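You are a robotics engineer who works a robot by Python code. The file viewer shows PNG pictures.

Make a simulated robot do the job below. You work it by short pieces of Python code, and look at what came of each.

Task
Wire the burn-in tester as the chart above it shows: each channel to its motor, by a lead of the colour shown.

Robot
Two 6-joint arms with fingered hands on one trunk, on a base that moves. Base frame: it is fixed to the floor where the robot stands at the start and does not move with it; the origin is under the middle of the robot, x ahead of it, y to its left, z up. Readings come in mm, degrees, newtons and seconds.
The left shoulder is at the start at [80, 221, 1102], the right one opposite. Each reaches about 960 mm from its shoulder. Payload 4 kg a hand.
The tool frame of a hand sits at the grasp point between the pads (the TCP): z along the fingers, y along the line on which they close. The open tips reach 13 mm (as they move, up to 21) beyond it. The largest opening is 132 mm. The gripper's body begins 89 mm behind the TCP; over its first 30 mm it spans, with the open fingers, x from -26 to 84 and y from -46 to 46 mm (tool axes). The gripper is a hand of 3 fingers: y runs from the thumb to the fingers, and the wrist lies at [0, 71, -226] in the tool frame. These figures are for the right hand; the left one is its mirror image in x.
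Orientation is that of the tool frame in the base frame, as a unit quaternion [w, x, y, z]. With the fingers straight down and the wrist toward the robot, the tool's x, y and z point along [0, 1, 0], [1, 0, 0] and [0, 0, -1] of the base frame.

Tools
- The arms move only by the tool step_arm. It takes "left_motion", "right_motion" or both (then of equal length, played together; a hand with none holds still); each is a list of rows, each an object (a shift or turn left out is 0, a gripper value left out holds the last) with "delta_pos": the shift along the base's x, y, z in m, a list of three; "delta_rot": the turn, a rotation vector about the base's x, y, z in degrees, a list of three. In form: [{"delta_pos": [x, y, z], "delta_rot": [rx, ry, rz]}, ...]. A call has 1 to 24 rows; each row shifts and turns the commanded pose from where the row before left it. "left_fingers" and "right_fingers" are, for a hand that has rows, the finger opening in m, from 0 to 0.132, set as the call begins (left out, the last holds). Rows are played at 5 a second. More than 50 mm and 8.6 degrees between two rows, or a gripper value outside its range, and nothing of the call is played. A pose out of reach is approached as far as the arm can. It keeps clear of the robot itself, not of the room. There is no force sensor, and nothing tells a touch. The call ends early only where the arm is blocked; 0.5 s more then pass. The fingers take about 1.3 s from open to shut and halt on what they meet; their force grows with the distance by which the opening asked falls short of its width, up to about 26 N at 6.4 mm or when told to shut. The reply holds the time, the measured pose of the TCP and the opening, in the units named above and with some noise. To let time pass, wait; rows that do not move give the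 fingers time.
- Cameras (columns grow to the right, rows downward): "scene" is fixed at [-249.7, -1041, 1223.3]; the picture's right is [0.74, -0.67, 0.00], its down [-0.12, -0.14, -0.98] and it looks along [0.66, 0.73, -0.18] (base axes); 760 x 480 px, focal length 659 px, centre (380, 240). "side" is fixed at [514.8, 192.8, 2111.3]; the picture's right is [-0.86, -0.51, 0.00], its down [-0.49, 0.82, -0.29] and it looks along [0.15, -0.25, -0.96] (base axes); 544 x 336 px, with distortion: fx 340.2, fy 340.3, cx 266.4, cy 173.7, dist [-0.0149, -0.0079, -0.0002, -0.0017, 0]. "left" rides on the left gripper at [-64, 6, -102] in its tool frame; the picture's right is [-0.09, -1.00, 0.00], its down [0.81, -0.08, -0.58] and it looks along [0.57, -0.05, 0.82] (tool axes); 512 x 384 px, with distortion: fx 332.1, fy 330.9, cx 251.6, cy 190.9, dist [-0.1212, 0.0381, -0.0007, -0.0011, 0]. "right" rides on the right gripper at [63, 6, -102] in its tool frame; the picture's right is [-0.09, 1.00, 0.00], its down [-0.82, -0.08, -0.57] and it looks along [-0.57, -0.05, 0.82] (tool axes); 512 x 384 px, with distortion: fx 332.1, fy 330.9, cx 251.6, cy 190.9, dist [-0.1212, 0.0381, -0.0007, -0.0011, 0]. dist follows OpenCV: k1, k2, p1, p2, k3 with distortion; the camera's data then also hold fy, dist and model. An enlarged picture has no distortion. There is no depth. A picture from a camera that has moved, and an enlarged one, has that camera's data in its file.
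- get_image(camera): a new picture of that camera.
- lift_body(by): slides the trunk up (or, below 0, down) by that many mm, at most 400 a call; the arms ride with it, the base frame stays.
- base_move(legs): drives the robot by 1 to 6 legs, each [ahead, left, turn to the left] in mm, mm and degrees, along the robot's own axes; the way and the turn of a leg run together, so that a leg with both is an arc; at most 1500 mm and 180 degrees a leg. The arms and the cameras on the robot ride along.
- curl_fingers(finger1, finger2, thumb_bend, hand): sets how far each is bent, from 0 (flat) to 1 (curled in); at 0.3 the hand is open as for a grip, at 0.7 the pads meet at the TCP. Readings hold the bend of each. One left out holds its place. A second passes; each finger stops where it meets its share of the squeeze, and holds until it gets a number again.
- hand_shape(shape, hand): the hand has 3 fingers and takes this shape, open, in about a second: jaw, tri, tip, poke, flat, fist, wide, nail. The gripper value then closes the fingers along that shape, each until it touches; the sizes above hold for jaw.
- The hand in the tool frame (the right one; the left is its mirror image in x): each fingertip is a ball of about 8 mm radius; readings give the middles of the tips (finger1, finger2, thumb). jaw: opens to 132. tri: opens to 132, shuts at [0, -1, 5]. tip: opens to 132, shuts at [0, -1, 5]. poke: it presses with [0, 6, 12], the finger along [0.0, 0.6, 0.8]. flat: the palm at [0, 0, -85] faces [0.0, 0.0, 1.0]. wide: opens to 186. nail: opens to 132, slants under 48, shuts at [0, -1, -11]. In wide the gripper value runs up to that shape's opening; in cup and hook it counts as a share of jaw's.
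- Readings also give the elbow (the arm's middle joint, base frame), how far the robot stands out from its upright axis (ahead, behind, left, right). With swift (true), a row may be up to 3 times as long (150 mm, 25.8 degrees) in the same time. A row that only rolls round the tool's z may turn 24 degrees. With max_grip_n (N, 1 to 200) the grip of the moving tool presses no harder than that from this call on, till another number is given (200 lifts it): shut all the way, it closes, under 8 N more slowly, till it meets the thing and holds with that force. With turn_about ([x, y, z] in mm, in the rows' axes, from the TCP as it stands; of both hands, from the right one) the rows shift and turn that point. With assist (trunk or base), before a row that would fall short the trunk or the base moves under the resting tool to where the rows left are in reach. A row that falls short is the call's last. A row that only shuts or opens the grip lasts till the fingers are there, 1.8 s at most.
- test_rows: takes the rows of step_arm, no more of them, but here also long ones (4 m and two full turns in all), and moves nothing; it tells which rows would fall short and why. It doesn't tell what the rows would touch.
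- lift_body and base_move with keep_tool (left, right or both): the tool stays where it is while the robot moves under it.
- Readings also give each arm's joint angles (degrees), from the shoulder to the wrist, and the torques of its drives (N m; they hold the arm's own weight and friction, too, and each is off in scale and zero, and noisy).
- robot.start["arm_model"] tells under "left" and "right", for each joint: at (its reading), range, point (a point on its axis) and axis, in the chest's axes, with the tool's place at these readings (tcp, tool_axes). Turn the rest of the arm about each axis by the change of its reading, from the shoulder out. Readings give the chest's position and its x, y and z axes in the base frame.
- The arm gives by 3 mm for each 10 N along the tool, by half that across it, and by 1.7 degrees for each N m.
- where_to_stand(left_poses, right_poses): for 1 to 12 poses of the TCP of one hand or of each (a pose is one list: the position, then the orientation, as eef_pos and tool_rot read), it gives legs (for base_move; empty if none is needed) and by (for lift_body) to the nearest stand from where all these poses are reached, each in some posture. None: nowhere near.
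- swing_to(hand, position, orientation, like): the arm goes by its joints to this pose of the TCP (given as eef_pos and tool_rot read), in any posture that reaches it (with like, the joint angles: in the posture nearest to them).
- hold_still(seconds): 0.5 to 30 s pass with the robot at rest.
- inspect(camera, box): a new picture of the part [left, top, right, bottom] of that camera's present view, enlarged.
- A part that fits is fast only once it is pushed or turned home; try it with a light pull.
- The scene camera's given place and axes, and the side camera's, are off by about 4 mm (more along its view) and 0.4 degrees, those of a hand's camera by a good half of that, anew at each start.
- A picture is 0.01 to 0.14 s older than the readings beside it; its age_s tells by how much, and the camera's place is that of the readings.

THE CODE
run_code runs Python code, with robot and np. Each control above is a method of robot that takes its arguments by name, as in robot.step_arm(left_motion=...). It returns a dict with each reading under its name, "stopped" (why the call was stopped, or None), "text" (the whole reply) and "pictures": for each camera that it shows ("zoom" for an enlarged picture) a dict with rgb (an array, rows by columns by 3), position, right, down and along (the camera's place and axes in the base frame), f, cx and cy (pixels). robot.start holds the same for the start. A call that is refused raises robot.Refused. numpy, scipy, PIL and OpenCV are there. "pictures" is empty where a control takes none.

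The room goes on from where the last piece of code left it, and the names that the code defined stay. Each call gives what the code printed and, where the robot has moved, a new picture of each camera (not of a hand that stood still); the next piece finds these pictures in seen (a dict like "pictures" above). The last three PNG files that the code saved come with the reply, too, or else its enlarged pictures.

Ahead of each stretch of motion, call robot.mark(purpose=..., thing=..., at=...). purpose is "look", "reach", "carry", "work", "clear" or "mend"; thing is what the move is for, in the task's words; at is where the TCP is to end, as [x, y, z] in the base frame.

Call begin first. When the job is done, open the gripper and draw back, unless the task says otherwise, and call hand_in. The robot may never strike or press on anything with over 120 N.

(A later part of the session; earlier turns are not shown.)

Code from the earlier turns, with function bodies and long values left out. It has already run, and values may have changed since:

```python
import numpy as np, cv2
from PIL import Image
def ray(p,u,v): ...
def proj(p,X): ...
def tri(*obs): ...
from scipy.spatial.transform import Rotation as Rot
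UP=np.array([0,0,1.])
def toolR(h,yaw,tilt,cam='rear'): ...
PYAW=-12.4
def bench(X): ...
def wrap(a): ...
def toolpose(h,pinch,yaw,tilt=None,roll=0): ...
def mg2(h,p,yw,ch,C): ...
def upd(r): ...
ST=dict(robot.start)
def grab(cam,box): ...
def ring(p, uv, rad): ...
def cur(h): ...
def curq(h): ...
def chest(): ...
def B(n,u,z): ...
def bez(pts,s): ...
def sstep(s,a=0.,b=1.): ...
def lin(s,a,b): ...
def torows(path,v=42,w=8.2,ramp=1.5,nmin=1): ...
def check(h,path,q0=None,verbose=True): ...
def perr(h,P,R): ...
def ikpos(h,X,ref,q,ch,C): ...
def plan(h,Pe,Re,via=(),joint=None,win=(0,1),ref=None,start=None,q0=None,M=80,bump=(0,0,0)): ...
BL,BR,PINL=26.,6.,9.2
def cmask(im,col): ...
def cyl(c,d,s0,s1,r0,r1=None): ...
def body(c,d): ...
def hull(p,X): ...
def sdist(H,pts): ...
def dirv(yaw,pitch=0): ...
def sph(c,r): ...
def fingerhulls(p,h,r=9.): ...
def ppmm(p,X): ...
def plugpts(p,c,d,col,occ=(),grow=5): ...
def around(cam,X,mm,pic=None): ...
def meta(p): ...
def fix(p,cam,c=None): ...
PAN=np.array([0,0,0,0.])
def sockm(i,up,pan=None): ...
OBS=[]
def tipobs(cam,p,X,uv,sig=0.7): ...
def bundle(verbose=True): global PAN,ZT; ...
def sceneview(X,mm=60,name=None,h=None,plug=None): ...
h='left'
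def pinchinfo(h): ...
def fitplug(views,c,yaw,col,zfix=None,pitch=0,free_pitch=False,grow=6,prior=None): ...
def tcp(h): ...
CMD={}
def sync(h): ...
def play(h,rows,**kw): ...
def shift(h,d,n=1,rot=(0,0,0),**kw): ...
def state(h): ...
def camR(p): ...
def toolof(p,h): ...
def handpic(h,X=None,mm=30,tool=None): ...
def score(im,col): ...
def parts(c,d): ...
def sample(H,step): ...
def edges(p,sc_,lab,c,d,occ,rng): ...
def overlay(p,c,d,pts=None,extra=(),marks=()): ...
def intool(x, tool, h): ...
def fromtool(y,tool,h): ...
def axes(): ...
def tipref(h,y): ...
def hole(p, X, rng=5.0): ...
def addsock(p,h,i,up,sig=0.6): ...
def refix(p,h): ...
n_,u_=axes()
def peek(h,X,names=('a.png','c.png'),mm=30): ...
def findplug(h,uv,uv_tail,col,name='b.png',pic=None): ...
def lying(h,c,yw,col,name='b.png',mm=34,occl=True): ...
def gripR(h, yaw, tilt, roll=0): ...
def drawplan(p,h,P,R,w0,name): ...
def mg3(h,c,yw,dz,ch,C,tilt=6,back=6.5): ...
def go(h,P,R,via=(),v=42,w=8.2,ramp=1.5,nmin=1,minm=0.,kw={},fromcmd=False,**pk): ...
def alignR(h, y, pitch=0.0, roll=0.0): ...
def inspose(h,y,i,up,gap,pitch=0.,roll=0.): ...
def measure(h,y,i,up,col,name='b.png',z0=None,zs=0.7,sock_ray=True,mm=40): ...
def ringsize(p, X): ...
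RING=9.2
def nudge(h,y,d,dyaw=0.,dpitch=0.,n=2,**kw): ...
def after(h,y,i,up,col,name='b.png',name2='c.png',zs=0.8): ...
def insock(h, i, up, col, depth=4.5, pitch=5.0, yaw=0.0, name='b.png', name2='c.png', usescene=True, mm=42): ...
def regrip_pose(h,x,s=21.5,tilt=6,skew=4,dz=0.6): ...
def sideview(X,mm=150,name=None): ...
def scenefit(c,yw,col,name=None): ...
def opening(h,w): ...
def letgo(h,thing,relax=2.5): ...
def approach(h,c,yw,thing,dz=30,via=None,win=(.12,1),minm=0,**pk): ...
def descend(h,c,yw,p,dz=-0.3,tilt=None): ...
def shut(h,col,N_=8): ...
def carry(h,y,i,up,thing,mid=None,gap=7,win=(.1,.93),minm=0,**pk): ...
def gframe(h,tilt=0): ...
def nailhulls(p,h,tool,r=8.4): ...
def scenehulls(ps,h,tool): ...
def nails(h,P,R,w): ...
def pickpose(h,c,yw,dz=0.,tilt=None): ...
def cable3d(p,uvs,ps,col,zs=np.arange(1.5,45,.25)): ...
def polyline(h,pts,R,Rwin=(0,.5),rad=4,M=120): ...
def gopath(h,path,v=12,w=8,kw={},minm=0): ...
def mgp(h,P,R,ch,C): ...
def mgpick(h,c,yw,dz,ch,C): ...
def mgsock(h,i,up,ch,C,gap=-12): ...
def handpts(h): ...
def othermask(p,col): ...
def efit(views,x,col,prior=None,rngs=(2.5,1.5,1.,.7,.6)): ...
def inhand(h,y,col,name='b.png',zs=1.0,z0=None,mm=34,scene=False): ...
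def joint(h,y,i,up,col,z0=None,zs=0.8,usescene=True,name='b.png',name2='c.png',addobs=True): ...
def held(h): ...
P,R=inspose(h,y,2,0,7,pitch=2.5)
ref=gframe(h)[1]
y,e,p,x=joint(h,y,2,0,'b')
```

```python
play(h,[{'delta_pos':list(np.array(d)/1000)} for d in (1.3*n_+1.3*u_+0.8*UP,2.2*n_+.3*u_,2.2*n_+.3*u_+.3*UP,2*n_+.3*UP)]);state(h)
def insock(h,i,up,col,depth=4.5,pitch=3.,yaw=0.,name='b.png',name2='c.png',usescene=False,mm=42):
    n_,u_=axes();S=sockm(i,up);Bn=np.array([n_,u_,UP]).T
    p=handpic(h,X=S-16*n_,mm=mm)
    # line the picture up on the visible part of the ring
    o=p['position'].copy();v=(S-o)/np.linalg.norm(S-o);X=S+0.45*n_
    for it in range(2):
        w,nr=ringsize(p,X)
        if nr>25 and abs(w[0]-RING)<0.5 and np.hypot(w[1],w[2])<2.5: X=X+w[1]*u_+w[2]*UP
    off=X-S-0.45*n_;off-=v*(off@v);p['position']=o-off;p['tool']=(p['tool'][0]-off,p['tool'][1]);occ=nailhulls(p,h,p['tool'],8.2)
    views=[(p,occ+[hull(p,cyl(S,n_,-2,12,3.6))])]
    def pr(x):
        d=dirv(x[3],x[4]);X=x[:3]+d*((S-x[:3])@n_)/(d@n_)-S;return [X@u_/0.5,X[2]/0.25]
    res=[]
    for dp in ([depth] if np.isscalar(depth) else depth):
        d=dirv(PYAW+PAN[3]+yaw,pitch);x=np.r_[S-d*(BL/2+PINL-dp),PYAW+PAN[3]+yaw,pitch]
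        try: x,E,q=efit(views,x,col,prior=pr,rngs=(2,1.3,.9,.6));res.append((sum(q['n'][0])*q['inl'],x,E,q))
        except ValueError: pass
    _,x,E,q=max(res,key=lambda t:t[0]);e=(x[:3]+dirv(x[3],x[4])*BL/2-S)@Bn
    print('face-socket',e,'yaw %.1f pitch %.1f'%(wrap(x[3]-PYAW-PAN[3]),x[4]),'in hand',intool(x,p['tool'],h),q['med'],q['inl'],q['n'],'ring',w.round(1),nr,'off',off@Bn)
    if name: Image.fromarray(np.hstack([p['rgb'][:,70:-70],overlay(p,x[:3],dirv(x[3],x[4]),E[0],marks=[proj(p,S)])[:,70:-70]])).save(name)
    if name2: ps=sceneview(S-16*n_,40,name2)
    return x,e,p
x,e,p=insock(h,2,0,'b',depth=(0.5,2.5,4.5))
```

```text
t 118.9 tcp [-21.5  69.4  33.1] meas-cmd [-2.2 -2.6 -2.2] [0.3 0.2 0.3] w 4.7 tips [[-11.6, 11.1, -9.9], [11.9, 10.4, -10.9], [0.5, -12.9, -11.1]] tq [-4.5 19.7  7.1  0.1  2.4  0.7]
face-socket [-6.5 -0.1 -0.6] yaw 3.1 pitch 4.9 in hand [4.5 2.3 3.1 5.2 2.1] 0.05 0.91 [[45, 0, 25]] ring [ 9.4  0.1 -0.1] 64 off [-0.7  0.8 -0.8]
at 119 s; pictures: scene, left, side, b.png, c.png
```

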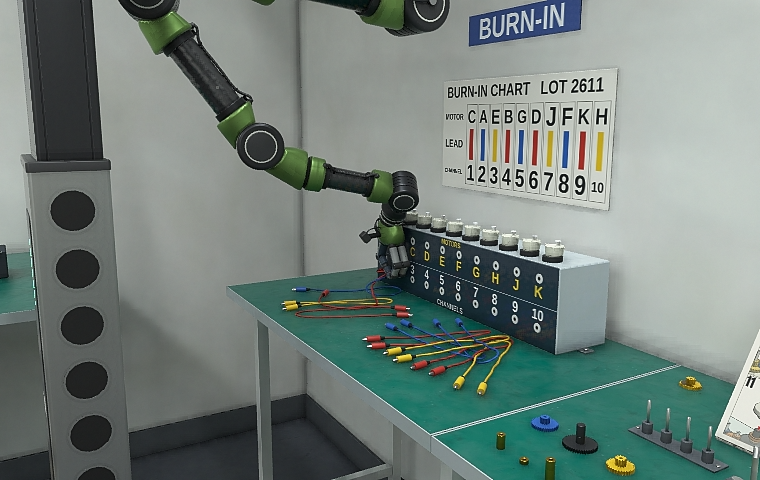

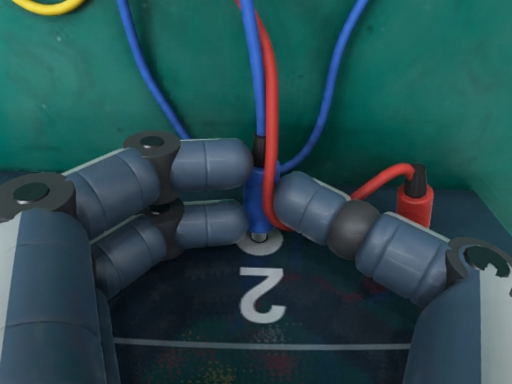

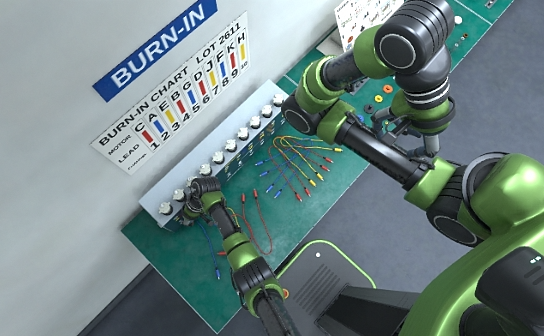

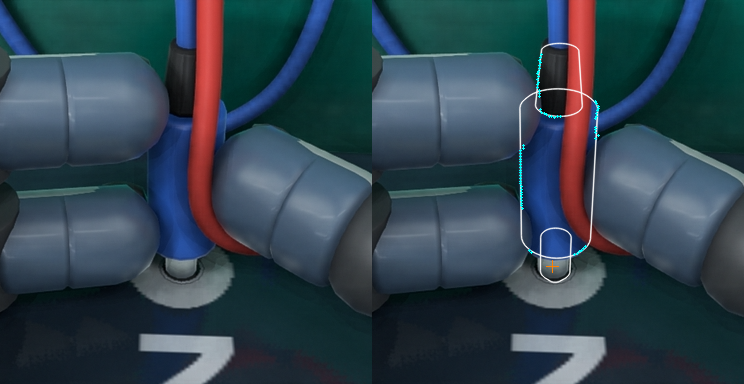

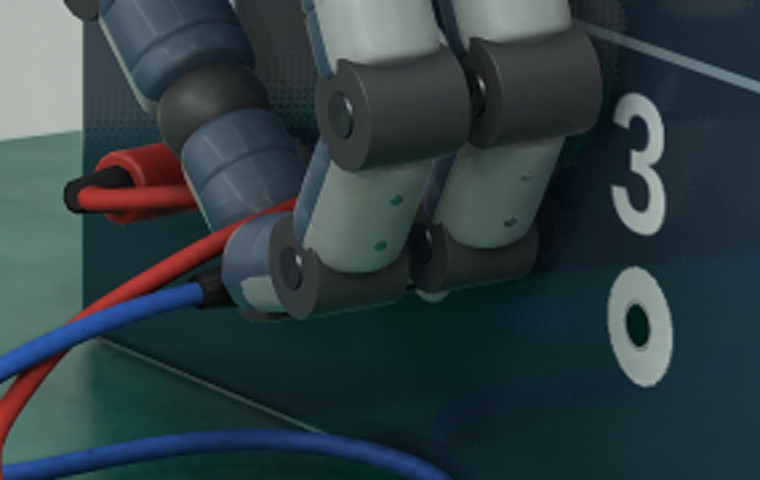

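```python
shift(h,2.6*n_+2.0*UP-0.6*u_,2,rot=u_*1.2);state(h)
x,e,p=insock(h,2,0,'b',depth=(2.5,4.5))
```

```text
t 120.0 tcp [-19.4  69.   34.3] meas-cmd [-2.8 -2.5 -3. ] [-0.1  0.1  0.3] w 4.6 tips [[-11.3, 10.6, -11.3], [11.9, 10.4, -10.9], [0.5, -12.9, -11.1]] tq [-5.5 19.7  7.6  0.   2.6  0.7]
face-socket [-6.6 -0.4 -0.3] yaw 1.4 pitch 2.8 in hand [ 1.7  2.5  2.2  3.4 -1.3] 0.04 0.91 [[44, 0, 30]] ring [ 9.3 -0.   0. ] 54 off [-0.   0.2 -0. ]
at 120 s; pictures: scene, side, b.png, c.png
```

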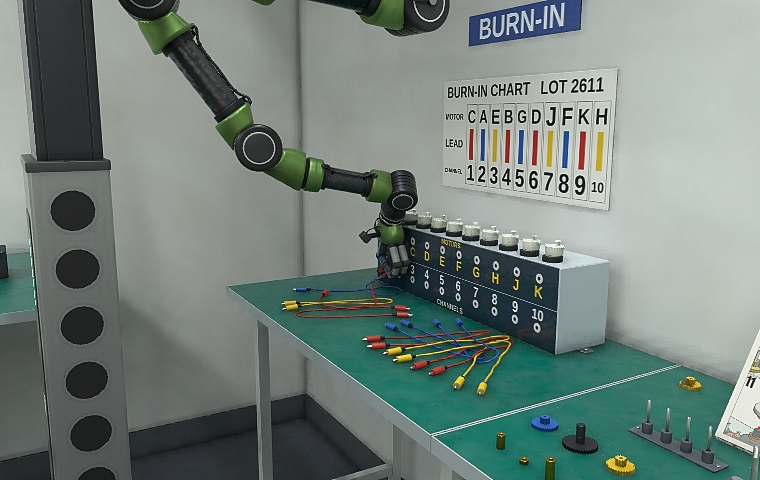

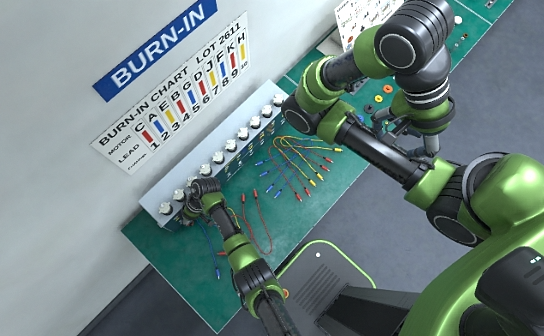

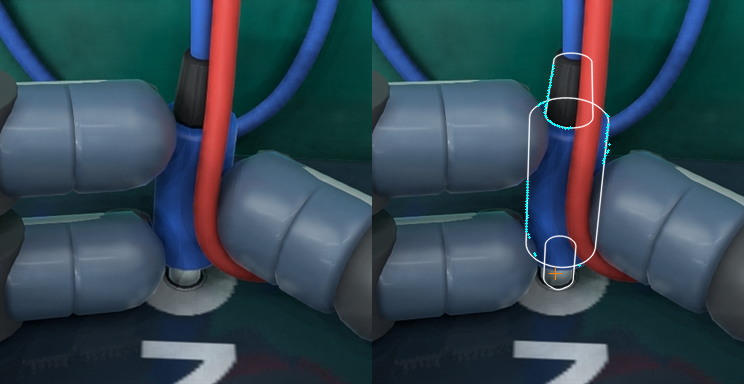

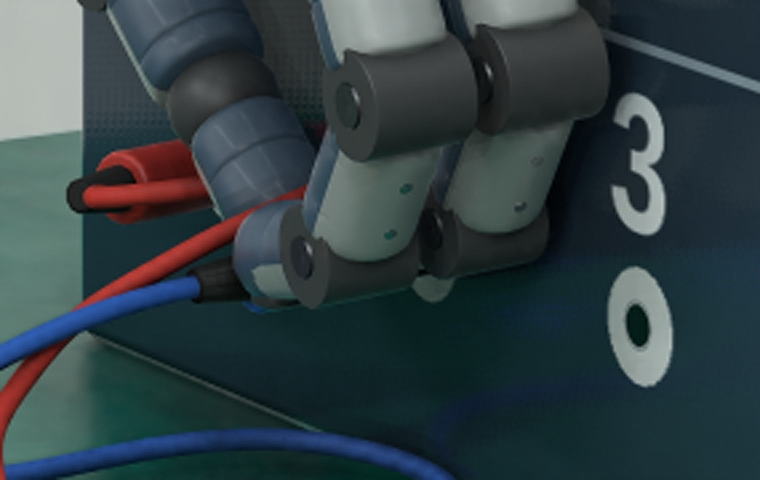

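```python
play(h,[{'delta_pos':list(np.array(d)/1000)} for d in (-3*n_-1.8*u_-2*UP,-2.5*n_-1*u_-1.5*UP,0*UP)],left_fingers=0.018);state(h)
x,e,p=insock(h,2,0,'b',depth=(2.5,),pitch=5)
```

```text
t 120.9 tcp [-18.7  69.2  33.2] meas-cmd [ 3.5  0.6 -0.6] [-0.1 -0.4  0.1] w 19.2 tips [[-11.4, 16.7, -11.4], [12.2, 17.2, -10.6], [-0.2, -19.1, -12.2]] tq [-2.  13.8  5.4 -0.3  0.3  0.2]
face-socket [-9.4  1.9  1.3] yaw 9.0 pitch -7.8 in hand [ -0.2  -1.5   9.1  11.4 -12.3] 0.1 0.92 [[71, 0, 25]] ring [ 9.3 -0.  -0.1] 75 off [0.4 0.2 0.4]
at 121 s; pictures: scene, left, side, b.png, c.png
```

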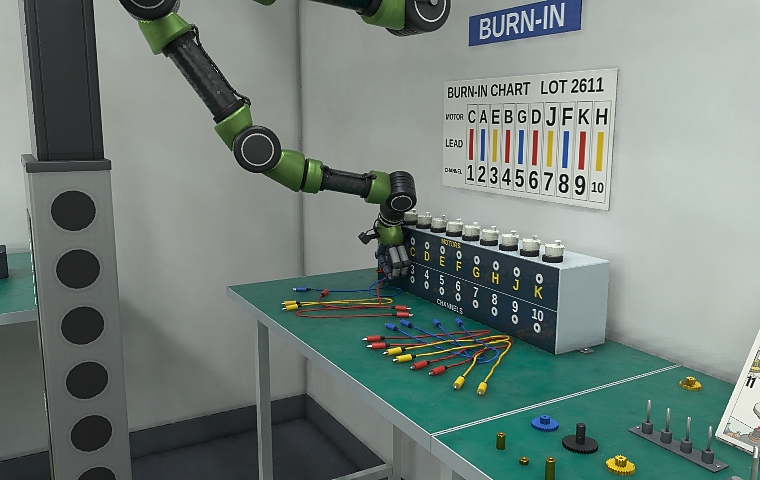

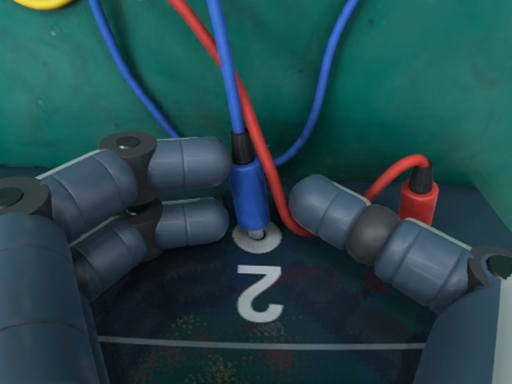

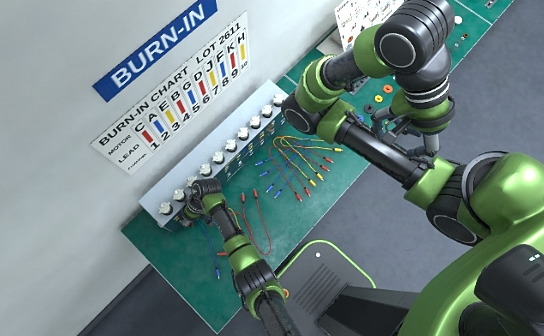

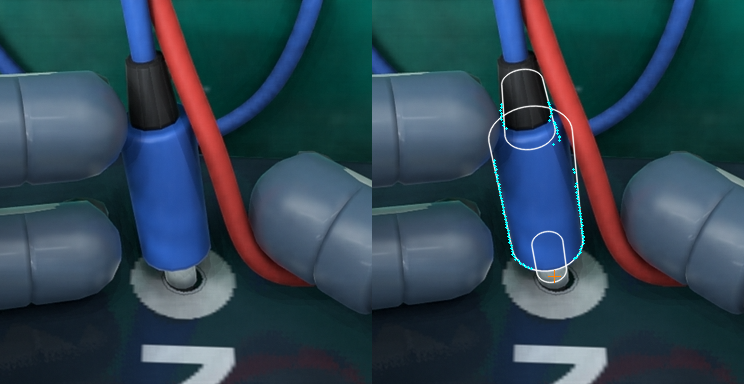

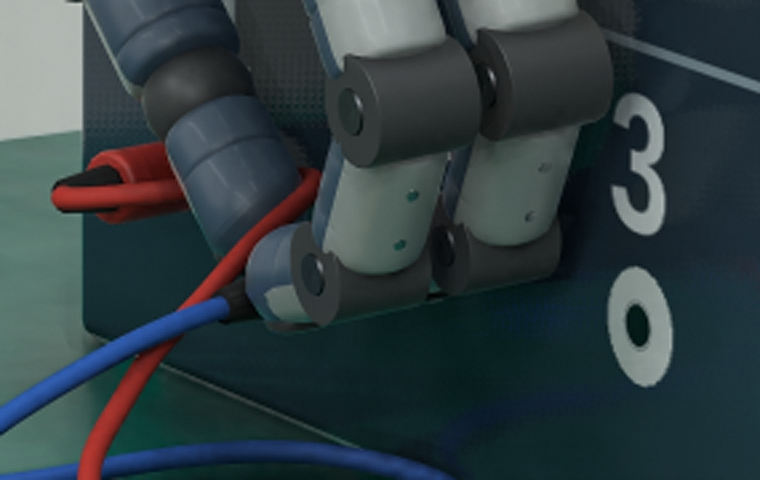

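```python
ps=sceneview(sockm(2,0)-16*n_,40)
tail,er=tri((p,213,64),(ps,226,304));S=sockm(2,0);Bn=np.array([n_,u_,UP]).T;t=(tail-S)@Bn;print(t,er,'len',np.linalg.norm(t),'yaw',np.degrees(np.arctan2(t[1],-t[0])),'pitch',np.degrees(np.arctan2(-t[2],-t[0])))
x,e,p=insock(h,2,0,'b',depth=(2.5,),pitch=9,yaw=6)
```

```text
[-41.5   8.4  -2.8] [0.3, 0.3] len 42.444583278831715 yaw 11.455327115117242 pitch 3.8024150651924247
face-socket [-6.8  1.6 -0.3] yaw 10.6 pitch 4.3 in hand [ 2.4 -2.1  4.8 12.7 -0.2] 0.1 0.87 [[82, 0, 51]] ring [ 9.3 -0.  -0.1] 77 off [0.4 0.3 0.4]
at 121 s; pictures: b.png, c.png
```

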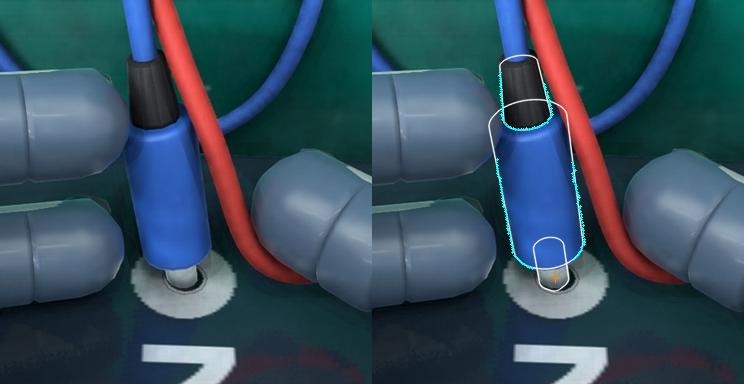

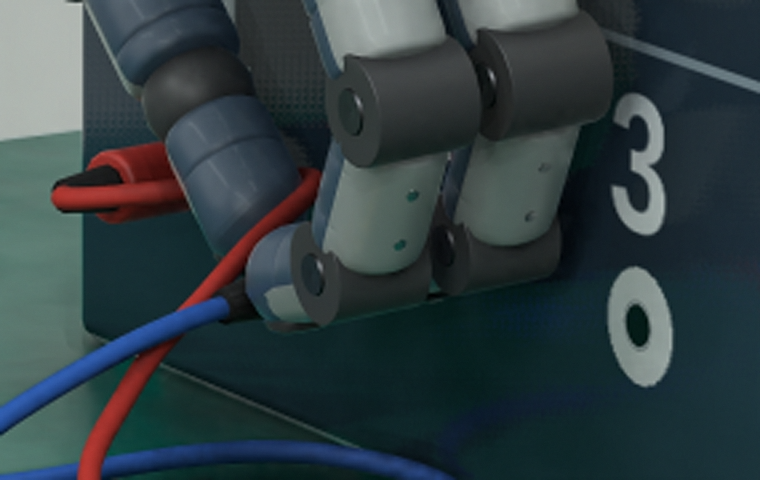

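```python
def regrip_pose(h,x,s=21.,tilt=6.5,skew=4,dz=-0.2,lat=0.5):
    n_,u_=axes();d=dirv(x[3],x[4]);X=x[:3]+d*(BL/2-s)+UP*dz
    X=X-u_*((X-x[:3]-d*(BL/2+5))@u_)*(1-lat)
    R=toolR(h,PYAW+PAN[3]+(-skew if h=='left' else skew),tilt)
    return X-R@np.array([0,-.4,-12.4]),R
P,R=regrip_pose(h,x,lat=0.4);Pt,Rt=p['tool'];d=P-Pt;print(d@Bn);rv=Rot.from_matrix(R@Rt.T).as_rotvec(degrees=True)
dn,du,dz=d@Bn
play(h,[{'delta_pos':[0,0,0]},{'delta_pos':list((dn*.7*n_+dz*.15*UP)/1000),'delta_rot':list(rv/2)},{'delta_pos':list((dn*.3*n_+dz*.45*UP+du*.3*u_)/1000),'delta_rot':list(rv/2)},{'delta_pos':list((dz*.4*UP+du*.7*u_)/1000)}],left_fingers=0.026);state(h)
x,e,p=insock(h,2,0,'b',depth=(2.4,),pitch=5,yaw=9)
```

```text
[-4.6  1.3 -8.2]
t 123.0 tcp [-24.8  70.1  24.3] meas-cmd [ 1.9  0.1 -1.3] [-0.1 -0.1  0.3] w 26.4 tips [[-12.0, 21.7, -11.7], [12.3, 21.1, -11.7], [0.0, -23.1, -11.8]] tq [-0.9 12.5  5.  -0.2  0.1  0. ]
face-socket [-9.7  0.8 -0.7] yaw 5.0 pitch 5.2 in hand [ 5.4  1.2 11.1  9.  -0.8] 0.07 0.95 [[110, 0, 39]] ring [ 9.3 -0.  -0. ] 81 off [0.4 0.4 0.5]
at 123 s; pictures: scene, left, side, b.png, c.png
```

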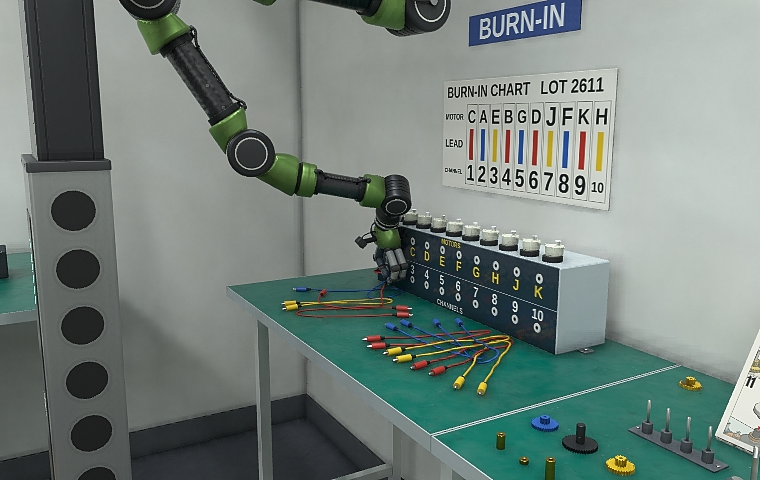

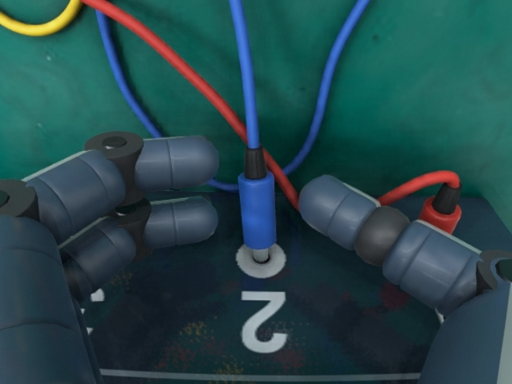

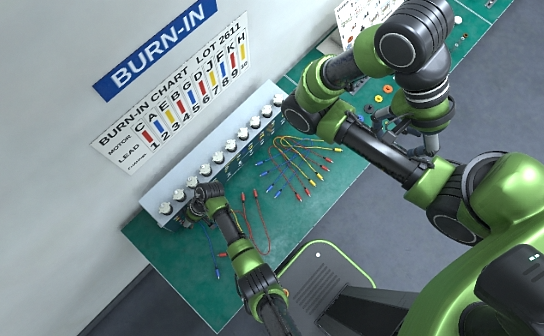

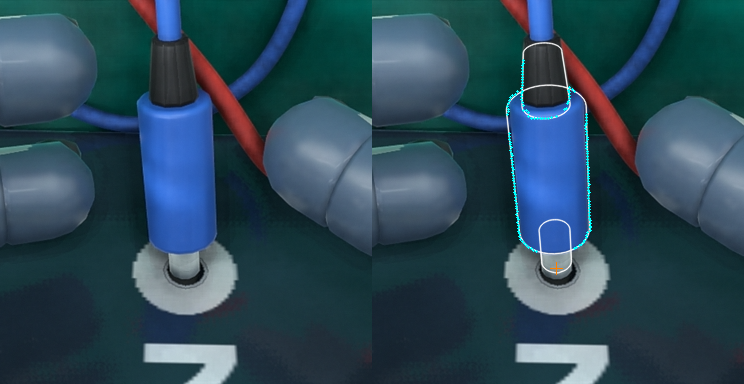

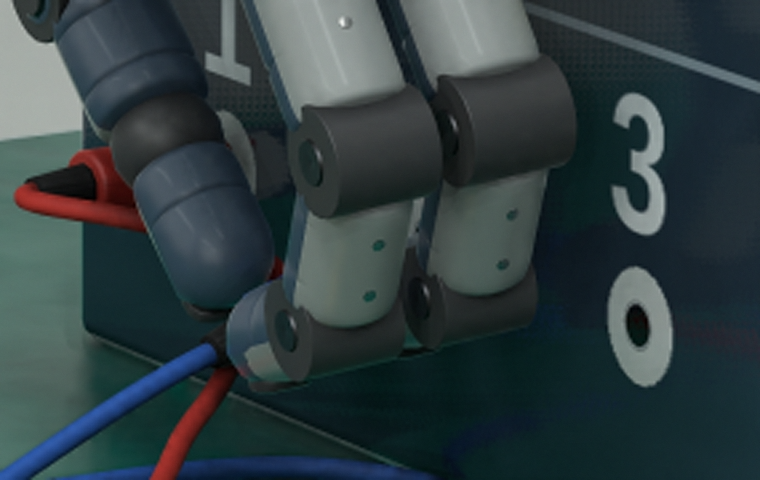

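```python
import inspect as _I
h='left'
p=handpic(h,tool=[13,0,-6],mm=50);Image.fromarray(p['rgb']).save('a.png')
sceneview((sockm(1,0)+sockm(2,0))/2,110,'b.png')
sideview((sockm(1,0)+sockm(2,0))/2-150*n_,500,'c.png')
state(h)
```

```text
t 123.0 tcp [-24.8  70.1  24.3] meas-cmd [ 1.9  0.1 -1.3] [-0.1 -0.1  0.3] w 26.4 tips [[-12.0, 21.7, -11.7], [12.3, 21.1, -11.7], [0.0, -23.1, -11.8]] tq [-0.9 12.5  5.  -0.2  0.1  0. ]
at 123 s; pictures: a.png, b.png, c.png
```

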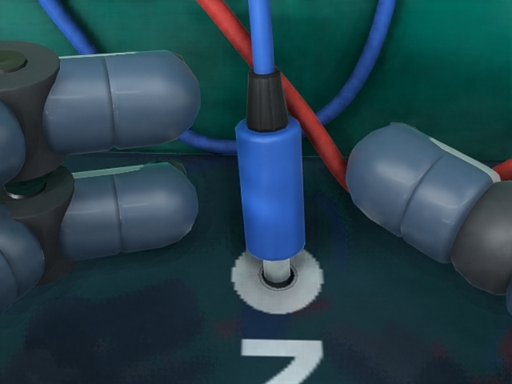

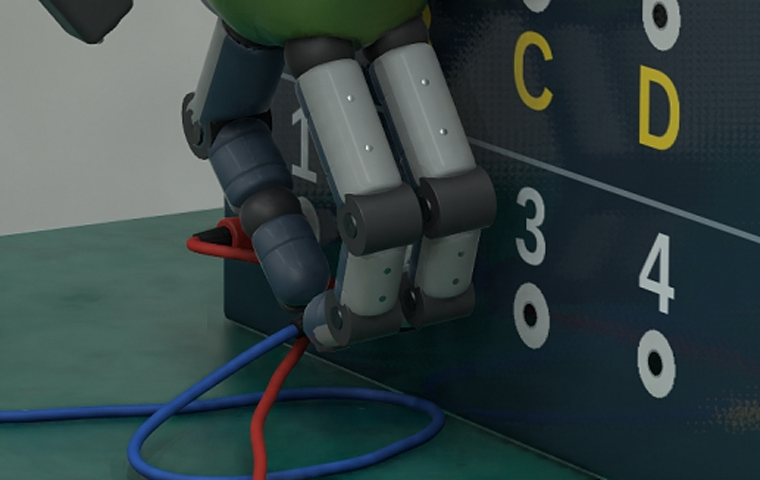

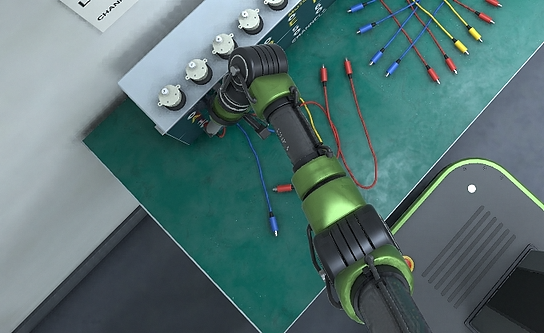

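```python
robot.mark(purpose='work',thing='blue plug in channel 2',at=(cur(h)[0]+8*n_).round().tolist())
shift(h,[0,0,0],1,max_grip_n=7,**opening(h,0));state(h)
x,e,p=insock(h,2,0,'b',depth=[1,2.5,4],pitch=5,yaw=3)
```

```text
t 124.5 tcp [-25.5  68.4  24.9] meas-cmd [ 1.2 -1.6 -0.7] [-0.2  0.   0.3] w 2.3 tips [[-12.2, 9.4, -10.5], [11.0, 10.2, -10.6], [0.1, -11.7, -11.7]] tq [-1.9 13.1  5.2 -0.2  0.3  0.1]
face-socket [-12.9   0.8   0.6] yaw 3.1 pitch -2.8 in hand [ 2.7  1.  14.4  7.2 -8.8] 0.06 0.87 [[40, 0, 15]] ring [ 9.2 -0.   0. ] 82 off [0.4 0.5 0.5]
at 125 s; pictures: scene, left, side, b.png, c.png
```

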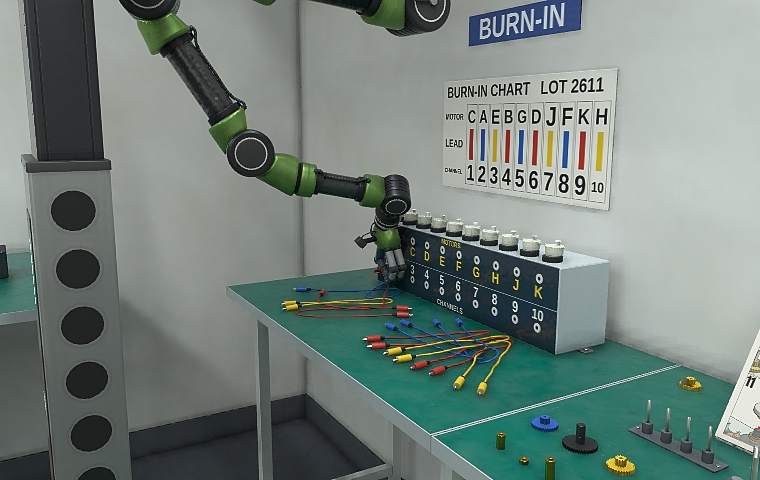

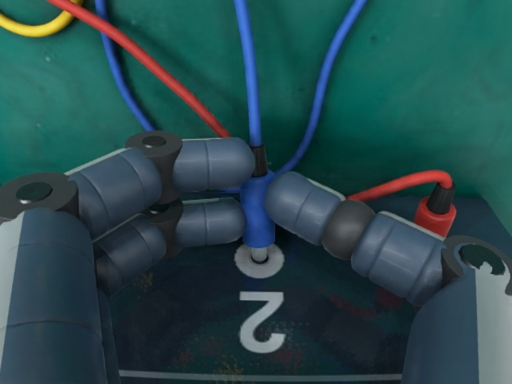

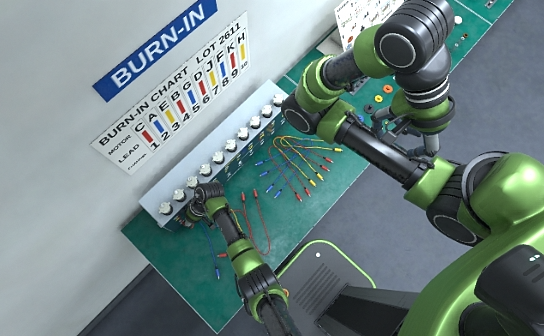

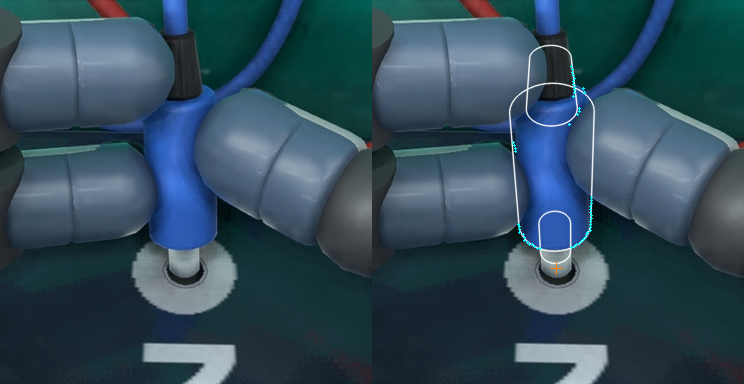

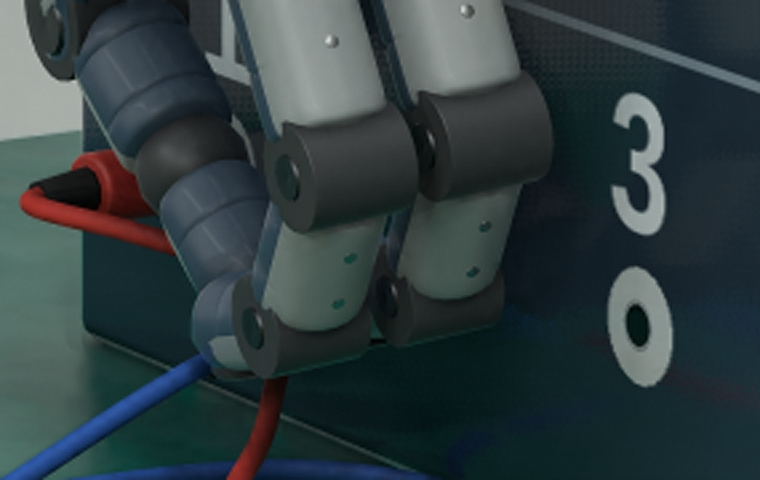

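```python
print(BL,PINL)
ps=sceneview(sockm(2,0)-45*n_-10*UP,30,'c.png')
p=handpic(h,X=sockm(2,0)-25*n_-5*UP,mm=30);Image.fromarray(p['rgb']).save('a.png')
```

```text
26.0 9.2
at 125 s; pictures: c.png, a.png
```

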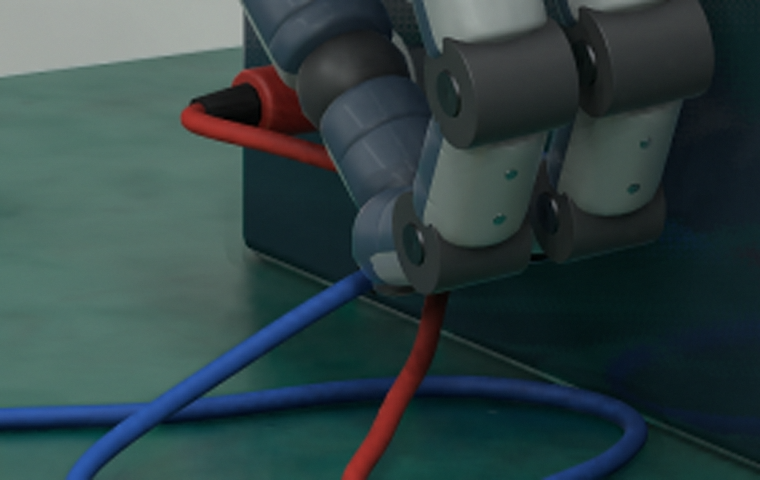

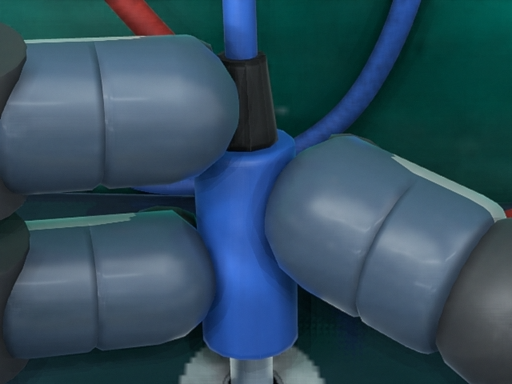

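```python
S=sockm(2,0)
pf=p['full']
def onu(pp,uv,u0):
    o,d=ray(pp,*uv);return o+d*((u0-(o-S)@u_)/(d@u_))
for u0 in (0,-1.5,-3):
    print(u0,[((onu(ps,uv,u0)-S)@Bn).round(1).tolist() for uv in [(362,283),(300,321),(240,358),(180,397),(120,436)]])
# hand-camera rays through the boot's end, body's rear, face
for nm,uv in dict(bootend=(243,58),bodyrear=(246,150),face=(250,356),cab=(240,2)).items():
    o,d=ray(p,*uv);a=(o-S)@Bn;b=d@Bn
    print(nm,[ (a+b*((z-a[2])/b[2])).round(1).tolist() for z in (4,0,-4,-8,-12)])
print(((cur(h)[0]-S)@Bn),[((p['tool'][0]+p['tool'][1]@np.array(t)-S)@Bn).round(1).tolist() for t in ST['left_fingertips']])
```

```text
0 [[-41.3, -0.0, -14.8], [-52.4, -0.0, -19.5], [-63.1, -0.0, -24.0], [-73.8, -0.0, -28.9], [-84.4, -0.0, -33.7]]
-1.5 [[-40.4, -1.5, -15.2], [-51.6, -1.5, -19.9], [-62.3, -1.5, -24.5], [-73.0, -1.5, -29.3], [-83.6, -1.5, -34.2]]
-3 [[-39.5, -3.0, -15.7], [-50.7, -3.0, -20.4], [-61.4, -3.0, -24.9], [-72.1, -3.0, -29.8], [-82.8, -3.0, -34.6]]
bootend [[-52.0, 3.4, 4.0], [-49.4, 3.3, 0.0], [-46.7, 3.2, -4.0], [-44.1, 3.2, -8.0], [-41.5, 3.1, -12.0]]
bodyrear [[-41.3, 2.8, 4.0], [-38.1, 2.7, 0.0], [-34.9, 2.5, -4.0], [-31.7, 2.4, -8.0], [-28.5, 2.3, -12.0]]
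face [[-9.8, 1.2, 4.0], [-4.9, 1.0, 0.0], [0.0, 0.8, -4.0], [4.9, 0.6, -8.0], [9.8, 0.4, -12.0]]
cab [[-57.8, 3.9, 4.0], [-55.4, 3.8, 0.0], [-53.1, 3.7, -4.0], [-50.8, 3.7, -8.0], [-48.5, 3.6, -12.0]]
[-27.3   2.5 -13.6] [[-40.5, 11.3, -3.8], [-17.6, 13.7, -1.2], [-27.0, -8.9, -1.3]]
at 125 s; pictures: none, as the robot has not moved
```

```python
d=dirv(PYAW+PAN[3]+3.5,17.)
xp=np.r_[S+Bn@np.array([-7.4,1.0,-2.7])-d*BL/2,PYAW+PAN[3]+3.5,17.]
P,R=regrip_pose(h,xp,s=20.5,tilt=22.5,skew=3,dz=-0.8,lat=1)
sync(h);Pt,Rt=p['tool'];print((Pt-S)@Bn,(CMD[h][0]-S)@Bn,(P-S)@Bn)
ref=np.array([0,0,-12.])
CMD[h]=(Pt,Rt)
path=plan(h,P,R,start=CMD[h],ref=ref);Q=check(h,path)
print([((P+R@np.array(t)-S)@Bn).round(1).tolist() for t in ST['left_fingertips']])
rows=torows(path,v=10,w=6,ramp=1,nmin=3);print(len(rows),rows)
```

```text
[-26.6   2.9 -13. ] [-27.3   2.5 -13.6] [-22.2   2.8 -20.9]
margins [ 89.3  81.9  52.  118.1  31.2 103.3] |J6|min 75.0 elbow z 1128.0 hand low 52 panel 7 q end [-17.7  15.9  63.3 -45.9 -75.4 -56.3]
[[-38.0, 11.4, -15.9], [-16.7, 13.4, -6.9], [-26.0, -9.1, -10.1]]
4 [{'delta_pos': [0.0007786718548119325, -0.00016863670092097038, -0.0018231973539794809], 'delta_rot': [-0.7357183367437848, -2.6338336863454126, 0.17138762886995054]}, {'delta_pos': [0.0013905409923477237, -0.0003150022519964324, -0.002291031550797925], 'delta_rot': [-1.471436692078876, -5.267667439246738, 0.3427752620708105]}, {'delta_pos': [0.0013662341072650862, -0.00030132059269594435, -0.002185118456569171], 'delta_rot': [-1.4714366920788753, -5.267667439246741, 0.3427752620707978]}, {'delta_pos': [0.0007483519341020611, -0.00015157047364606056, -0.0016910834854930953], 'delta_rot': [-0.7357183367437867, -2.633833686345406, 0.17138762886995998]}]
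at 125 s; pictures: none, as the robot has not moved
```

```python
robot.mark(purpose='mend',thing='blue plug in channel 2',at=P.round().tolist())
play(h,rows,**opening(h,17));state(h)
x,e,p=insock(h,2,0,'b',depth=[1.5],pitch=17,yaw=3.5)
```

```text
t 126.5 tcp [-20.6  69.4  16.5] meas-cmd [-0.1  0.7 -1. ] [ 0.1 -0.2  0. ] w 17.6 tips [[-11.6, 17.0, -11.9], [12.2, 17.6, -10.3], [0.6, -18.1, -11.9]] tq [-1.7 10.1  4.8 -0.3  0.3  0.1]
face-socket [-10.6   0.2  -2.6] yaw 1.5 pitch 15.4 in hand [ 5.3  2.2 14.8  4.4 -7.2] 0.08 0.93 [[108, 0, 48]] ring [ 9.3 -0.   0.1] 84 off [0.3 0.9 0.7]
at 127 s; pictures: scene, left, side, b.png, c.png
```

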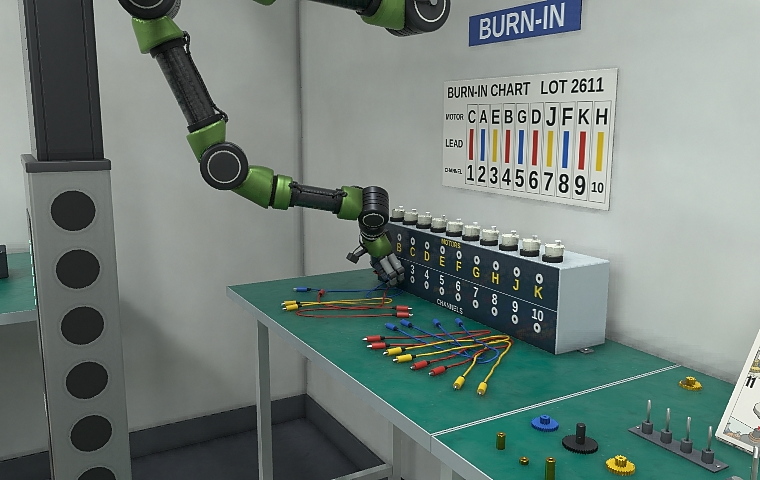

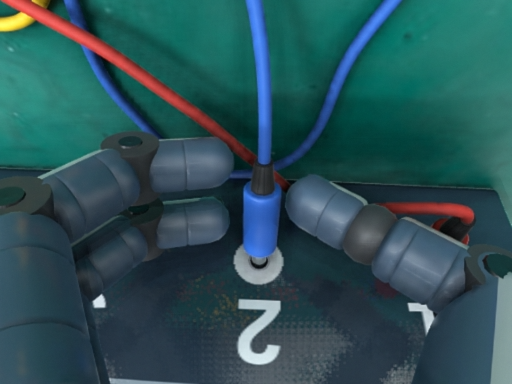

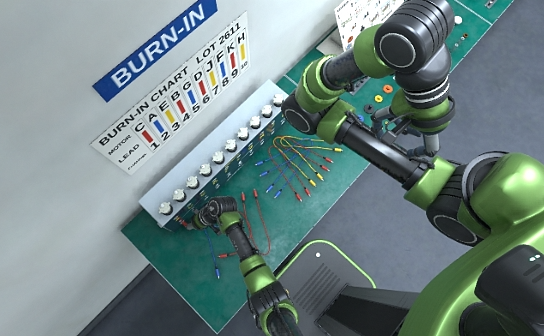

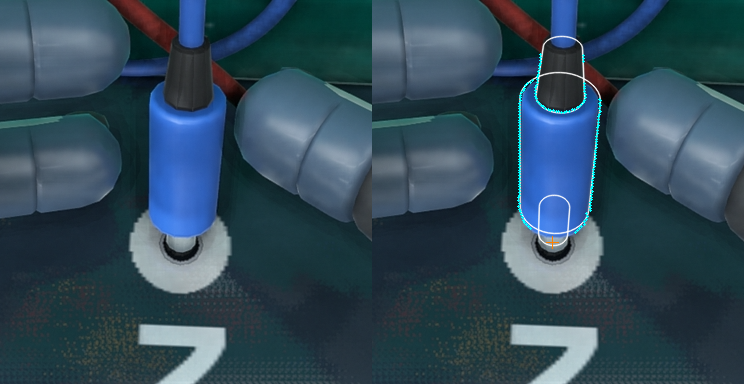

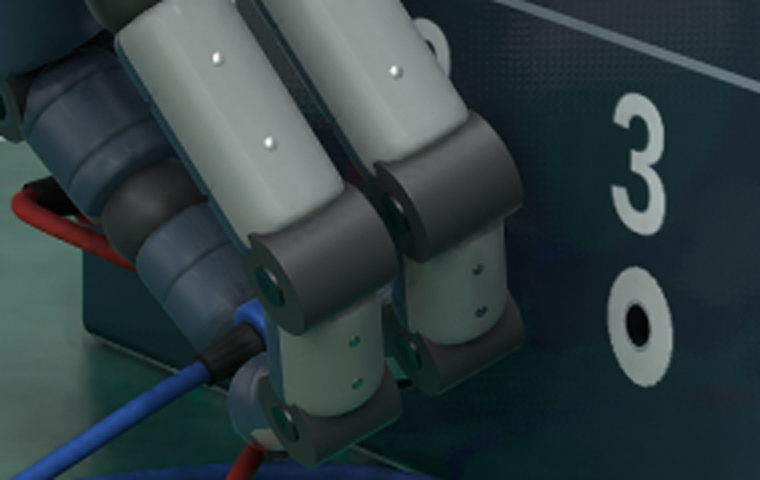

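```python
ps=sceneview(S-30*n_,40);occs=scenehulls(ps,h,p['tool']);occ=nailhulls(p,h,p['tool'],8.2)
def pr(x):
    d=dirv(x[3],x[4]);X=x[:3]+d*((S-x[:3])@n_)/(d@n_)-S;return [X@u_/0.8,X[2]/0.6]
for pit,dp in ((15,1.),(10,1.),(10,-1),(7,0)):
    d=dirv(PYAW+PAN[3]+2,pit);x0=np.r_[S-d*(BL/2+PINL-dp),PYAW+PAN[3]+2,pit]
    try:
        x2,E2,q2=efit([(p,occ+[hull(p,cyl(S,n_,-2,12,3.6))]),(ps,occs)],x0,'b',prior=pr,rngs=(2,1.3,.9,.6))
        print(((x2[:3]+dirv(x2[3],x2[4])*BL/2-S)@Bn).round(1),(x2[3]-PYAW-PAN[3]).round(1),x2[4].round(1),intool(x2,p['tool'],h),q2)
    except ValueError as ex: print(ex)
Image.fromarray(np.vstack([ps['rgb'][130:370,100:660],overlay(ps,x2[:3],dirv(x2[3],x2[4]),E2[1],marks=[proj(ps,S)])[130:370,100:660]])).save('c.png')
Image.fromarray(np.hstack([p['rgb'][:,70:-70],overlay(p,x2[:3],dirv(x2[3],x2[4]),E2[0],marks=[proj(p,S)])[:,70:-70]])).save('b.png')
```

```text
[-11.1   0.3  -2. ] 1.4 16.3 [ 5.   2.2 15.4  4.3 -6.4] {'med': 0.07, 'inl': 0.98, 'n': [[108, 0, 46], [0, 0, 3]], 'sd': [0.38, 0.08, 0.19, 0.23, 0.59]}
[-10.5   0.2  -2.1] 1.6 13.7 [ 5.6  2.2 15.6  4.6 -8.9] {'med': 0.08, 'inl': 0.97, 'n': [[107, 0, 46], [0, 0, 1]], 'sd': [0.43, 0.08, 0.21, 0.24, 0.55]}
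[-10.7   0.2  -2.1] 1.6 13.6 [ 5.4  2.1 15.8  4.6 -9.1] {'med': 0.08, 'inl': 0.96, 'n': [[107, 0, 45], [0, 0, 1]], 'sd': [0.51, 0.09, 0.24, 0.24, 0.65]}
[-10.7   0.2  -2.1] 1.6 13.3 [ 5.5  2.1 15.8  4.6 -9.4] {'med': 0.08, 'inl': 0.95, 'n': [[106, 0, 47], [0, 0, 1]], 'sd': [0.51, 0.09, 0.24, 0.23, 0.64]}
at 127 s; pictures: c.png, b.png
```

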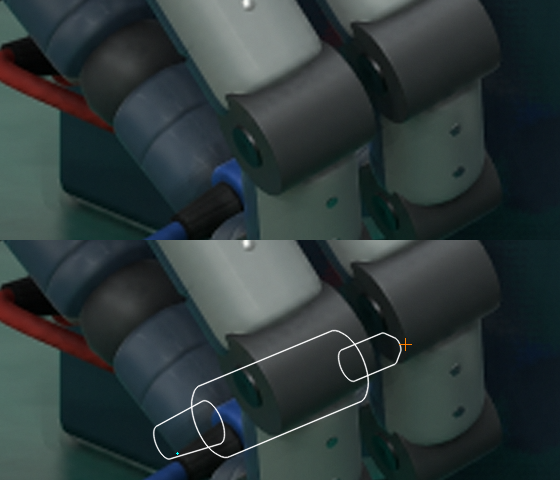

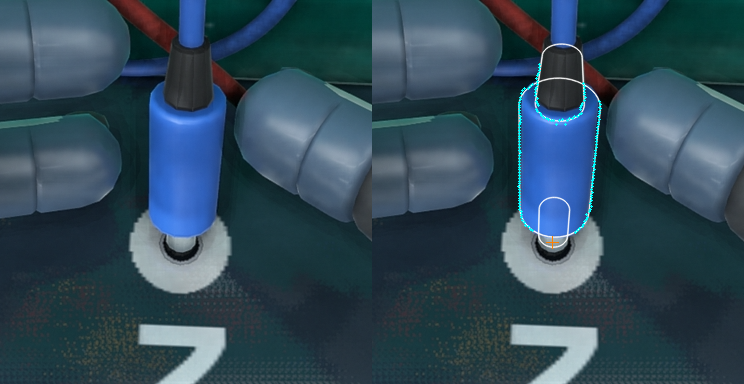

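```python
ps=sceneview(S-40*n_-8*UP,14,'c.png')
p2=handpic(h,X=S-36*n_-8*UP,mm=16)
Image.fromarray(p2['rgb']).save('a.png')
```

```text
at 127 s; pictures: c.png, a.png
```

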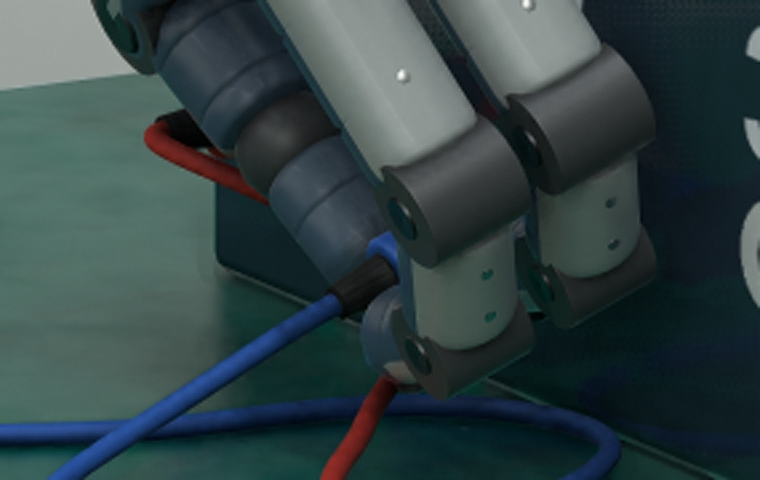

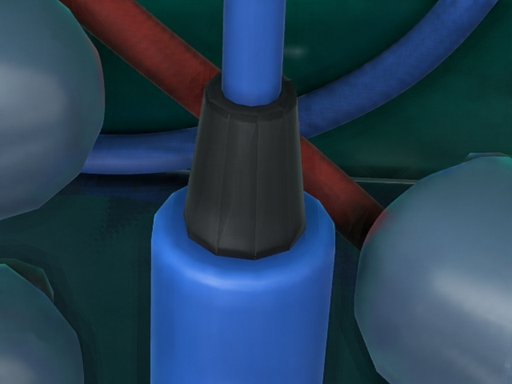

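```python
for nm,a,b in (('end',(251,93),(336,302)),('base',(245,224),(385,271))):
    X,r=tri((p2,*a),(ps,*b));print(nm,((X-S)@Bn).round(1),r,'dist',np.linalg.norm(X-p2['position']).round(1),ppmm(p2,X), 'in tool',gframe(h)[0].T@p2['tool'][1].T@(X-p2['tool'][0]))
print((p2['tool'][0]-S)@Bn,(p['tool'][0]-S)@Bn,(p2['position']-S)@Bn)
print([((p2['tool'][0]+p2['tool'][1]@np.array(t)-S)@Bn).round(1).tolist() for t in ST['left_fingertips']])
im=ps['rgb'].copy()
for t in ST['left_fingertips']:
    H=hull(ps,sph(p2['tool'][0]+p2['tool'][1]@np.array(t),8));cv2.polylines(im,[np.round(H).astype(np.int32)],True,(255,255,0),1)
Image.fromarray(im).save('c.png')
```

```text
end [-41.7   1.8 -14.4] [0.4, 0.4] dist 97.7 16.583564240113496 in tool [-15.6   0.8  13.8]
base [-32.8   1.6 -10.6] [0.3, 0.3] dist 102.8 15.693840874556987 in tool [-6.   1.5 13.8]
[-22.1   3.7 -21.1] [-22.4   2.7 -21.8] [-119.1    6.2   45.1]
[[-38.2, 19.9, -14.6], [-15.7, 21.7, -6.9], [-25.2, -14.6, -9.8]]
at 127 s; pictures: c.png
```

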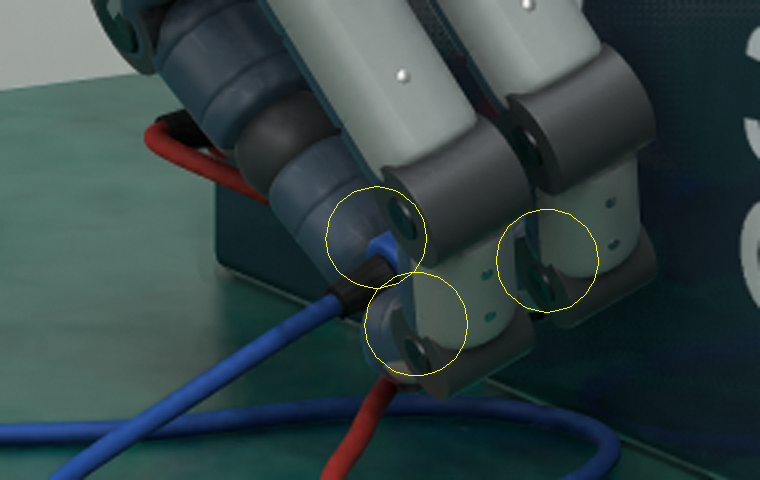

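```python
robot.mark(purpose='work',thing='blue plug in channel 2',at=(S-20*n_-12*UP).round().tolist())
shift(h,-1.0*u_+1.8*UP-0.8*n_,1,max_grip_n=7,**opening(h,0));state(h)
x,e,p=insock(h,2,0,'b',depth=[1.],pitch=18,yaw=2)
p2=handpic(h,X=S-22*n_-6*UP,mm=28);Image.fromarray(p2['rgb']).save('a.png')
```

```text
t 127.4 tcp [-21.7  68.9  18.2] meas-cmd [-0.5  1.2 -1.1] [ 0.1 -0.3  0.1] w 5.8 tips [[-12.2, 11.8, -10.1], [11.9, 12.3, -10.1], [-0.1, -11.8, -11.0]] tq [-1.  10.4  4.7 -0.2  0.3  0.1]
face-socket [-8.2  0.6 -2.2] yaw 4.4 pitch 15.6 in hand [ 8.9  0.7 11.9  7.2 -6.9] 0.13 0.79 [[65, 0, 41]] ring [ 9.3 -0.1  0.1] 81 off [0.5 1.  1.2]
at 128 s; pictures: scene, left, side, b.png, c.png, a.png
```

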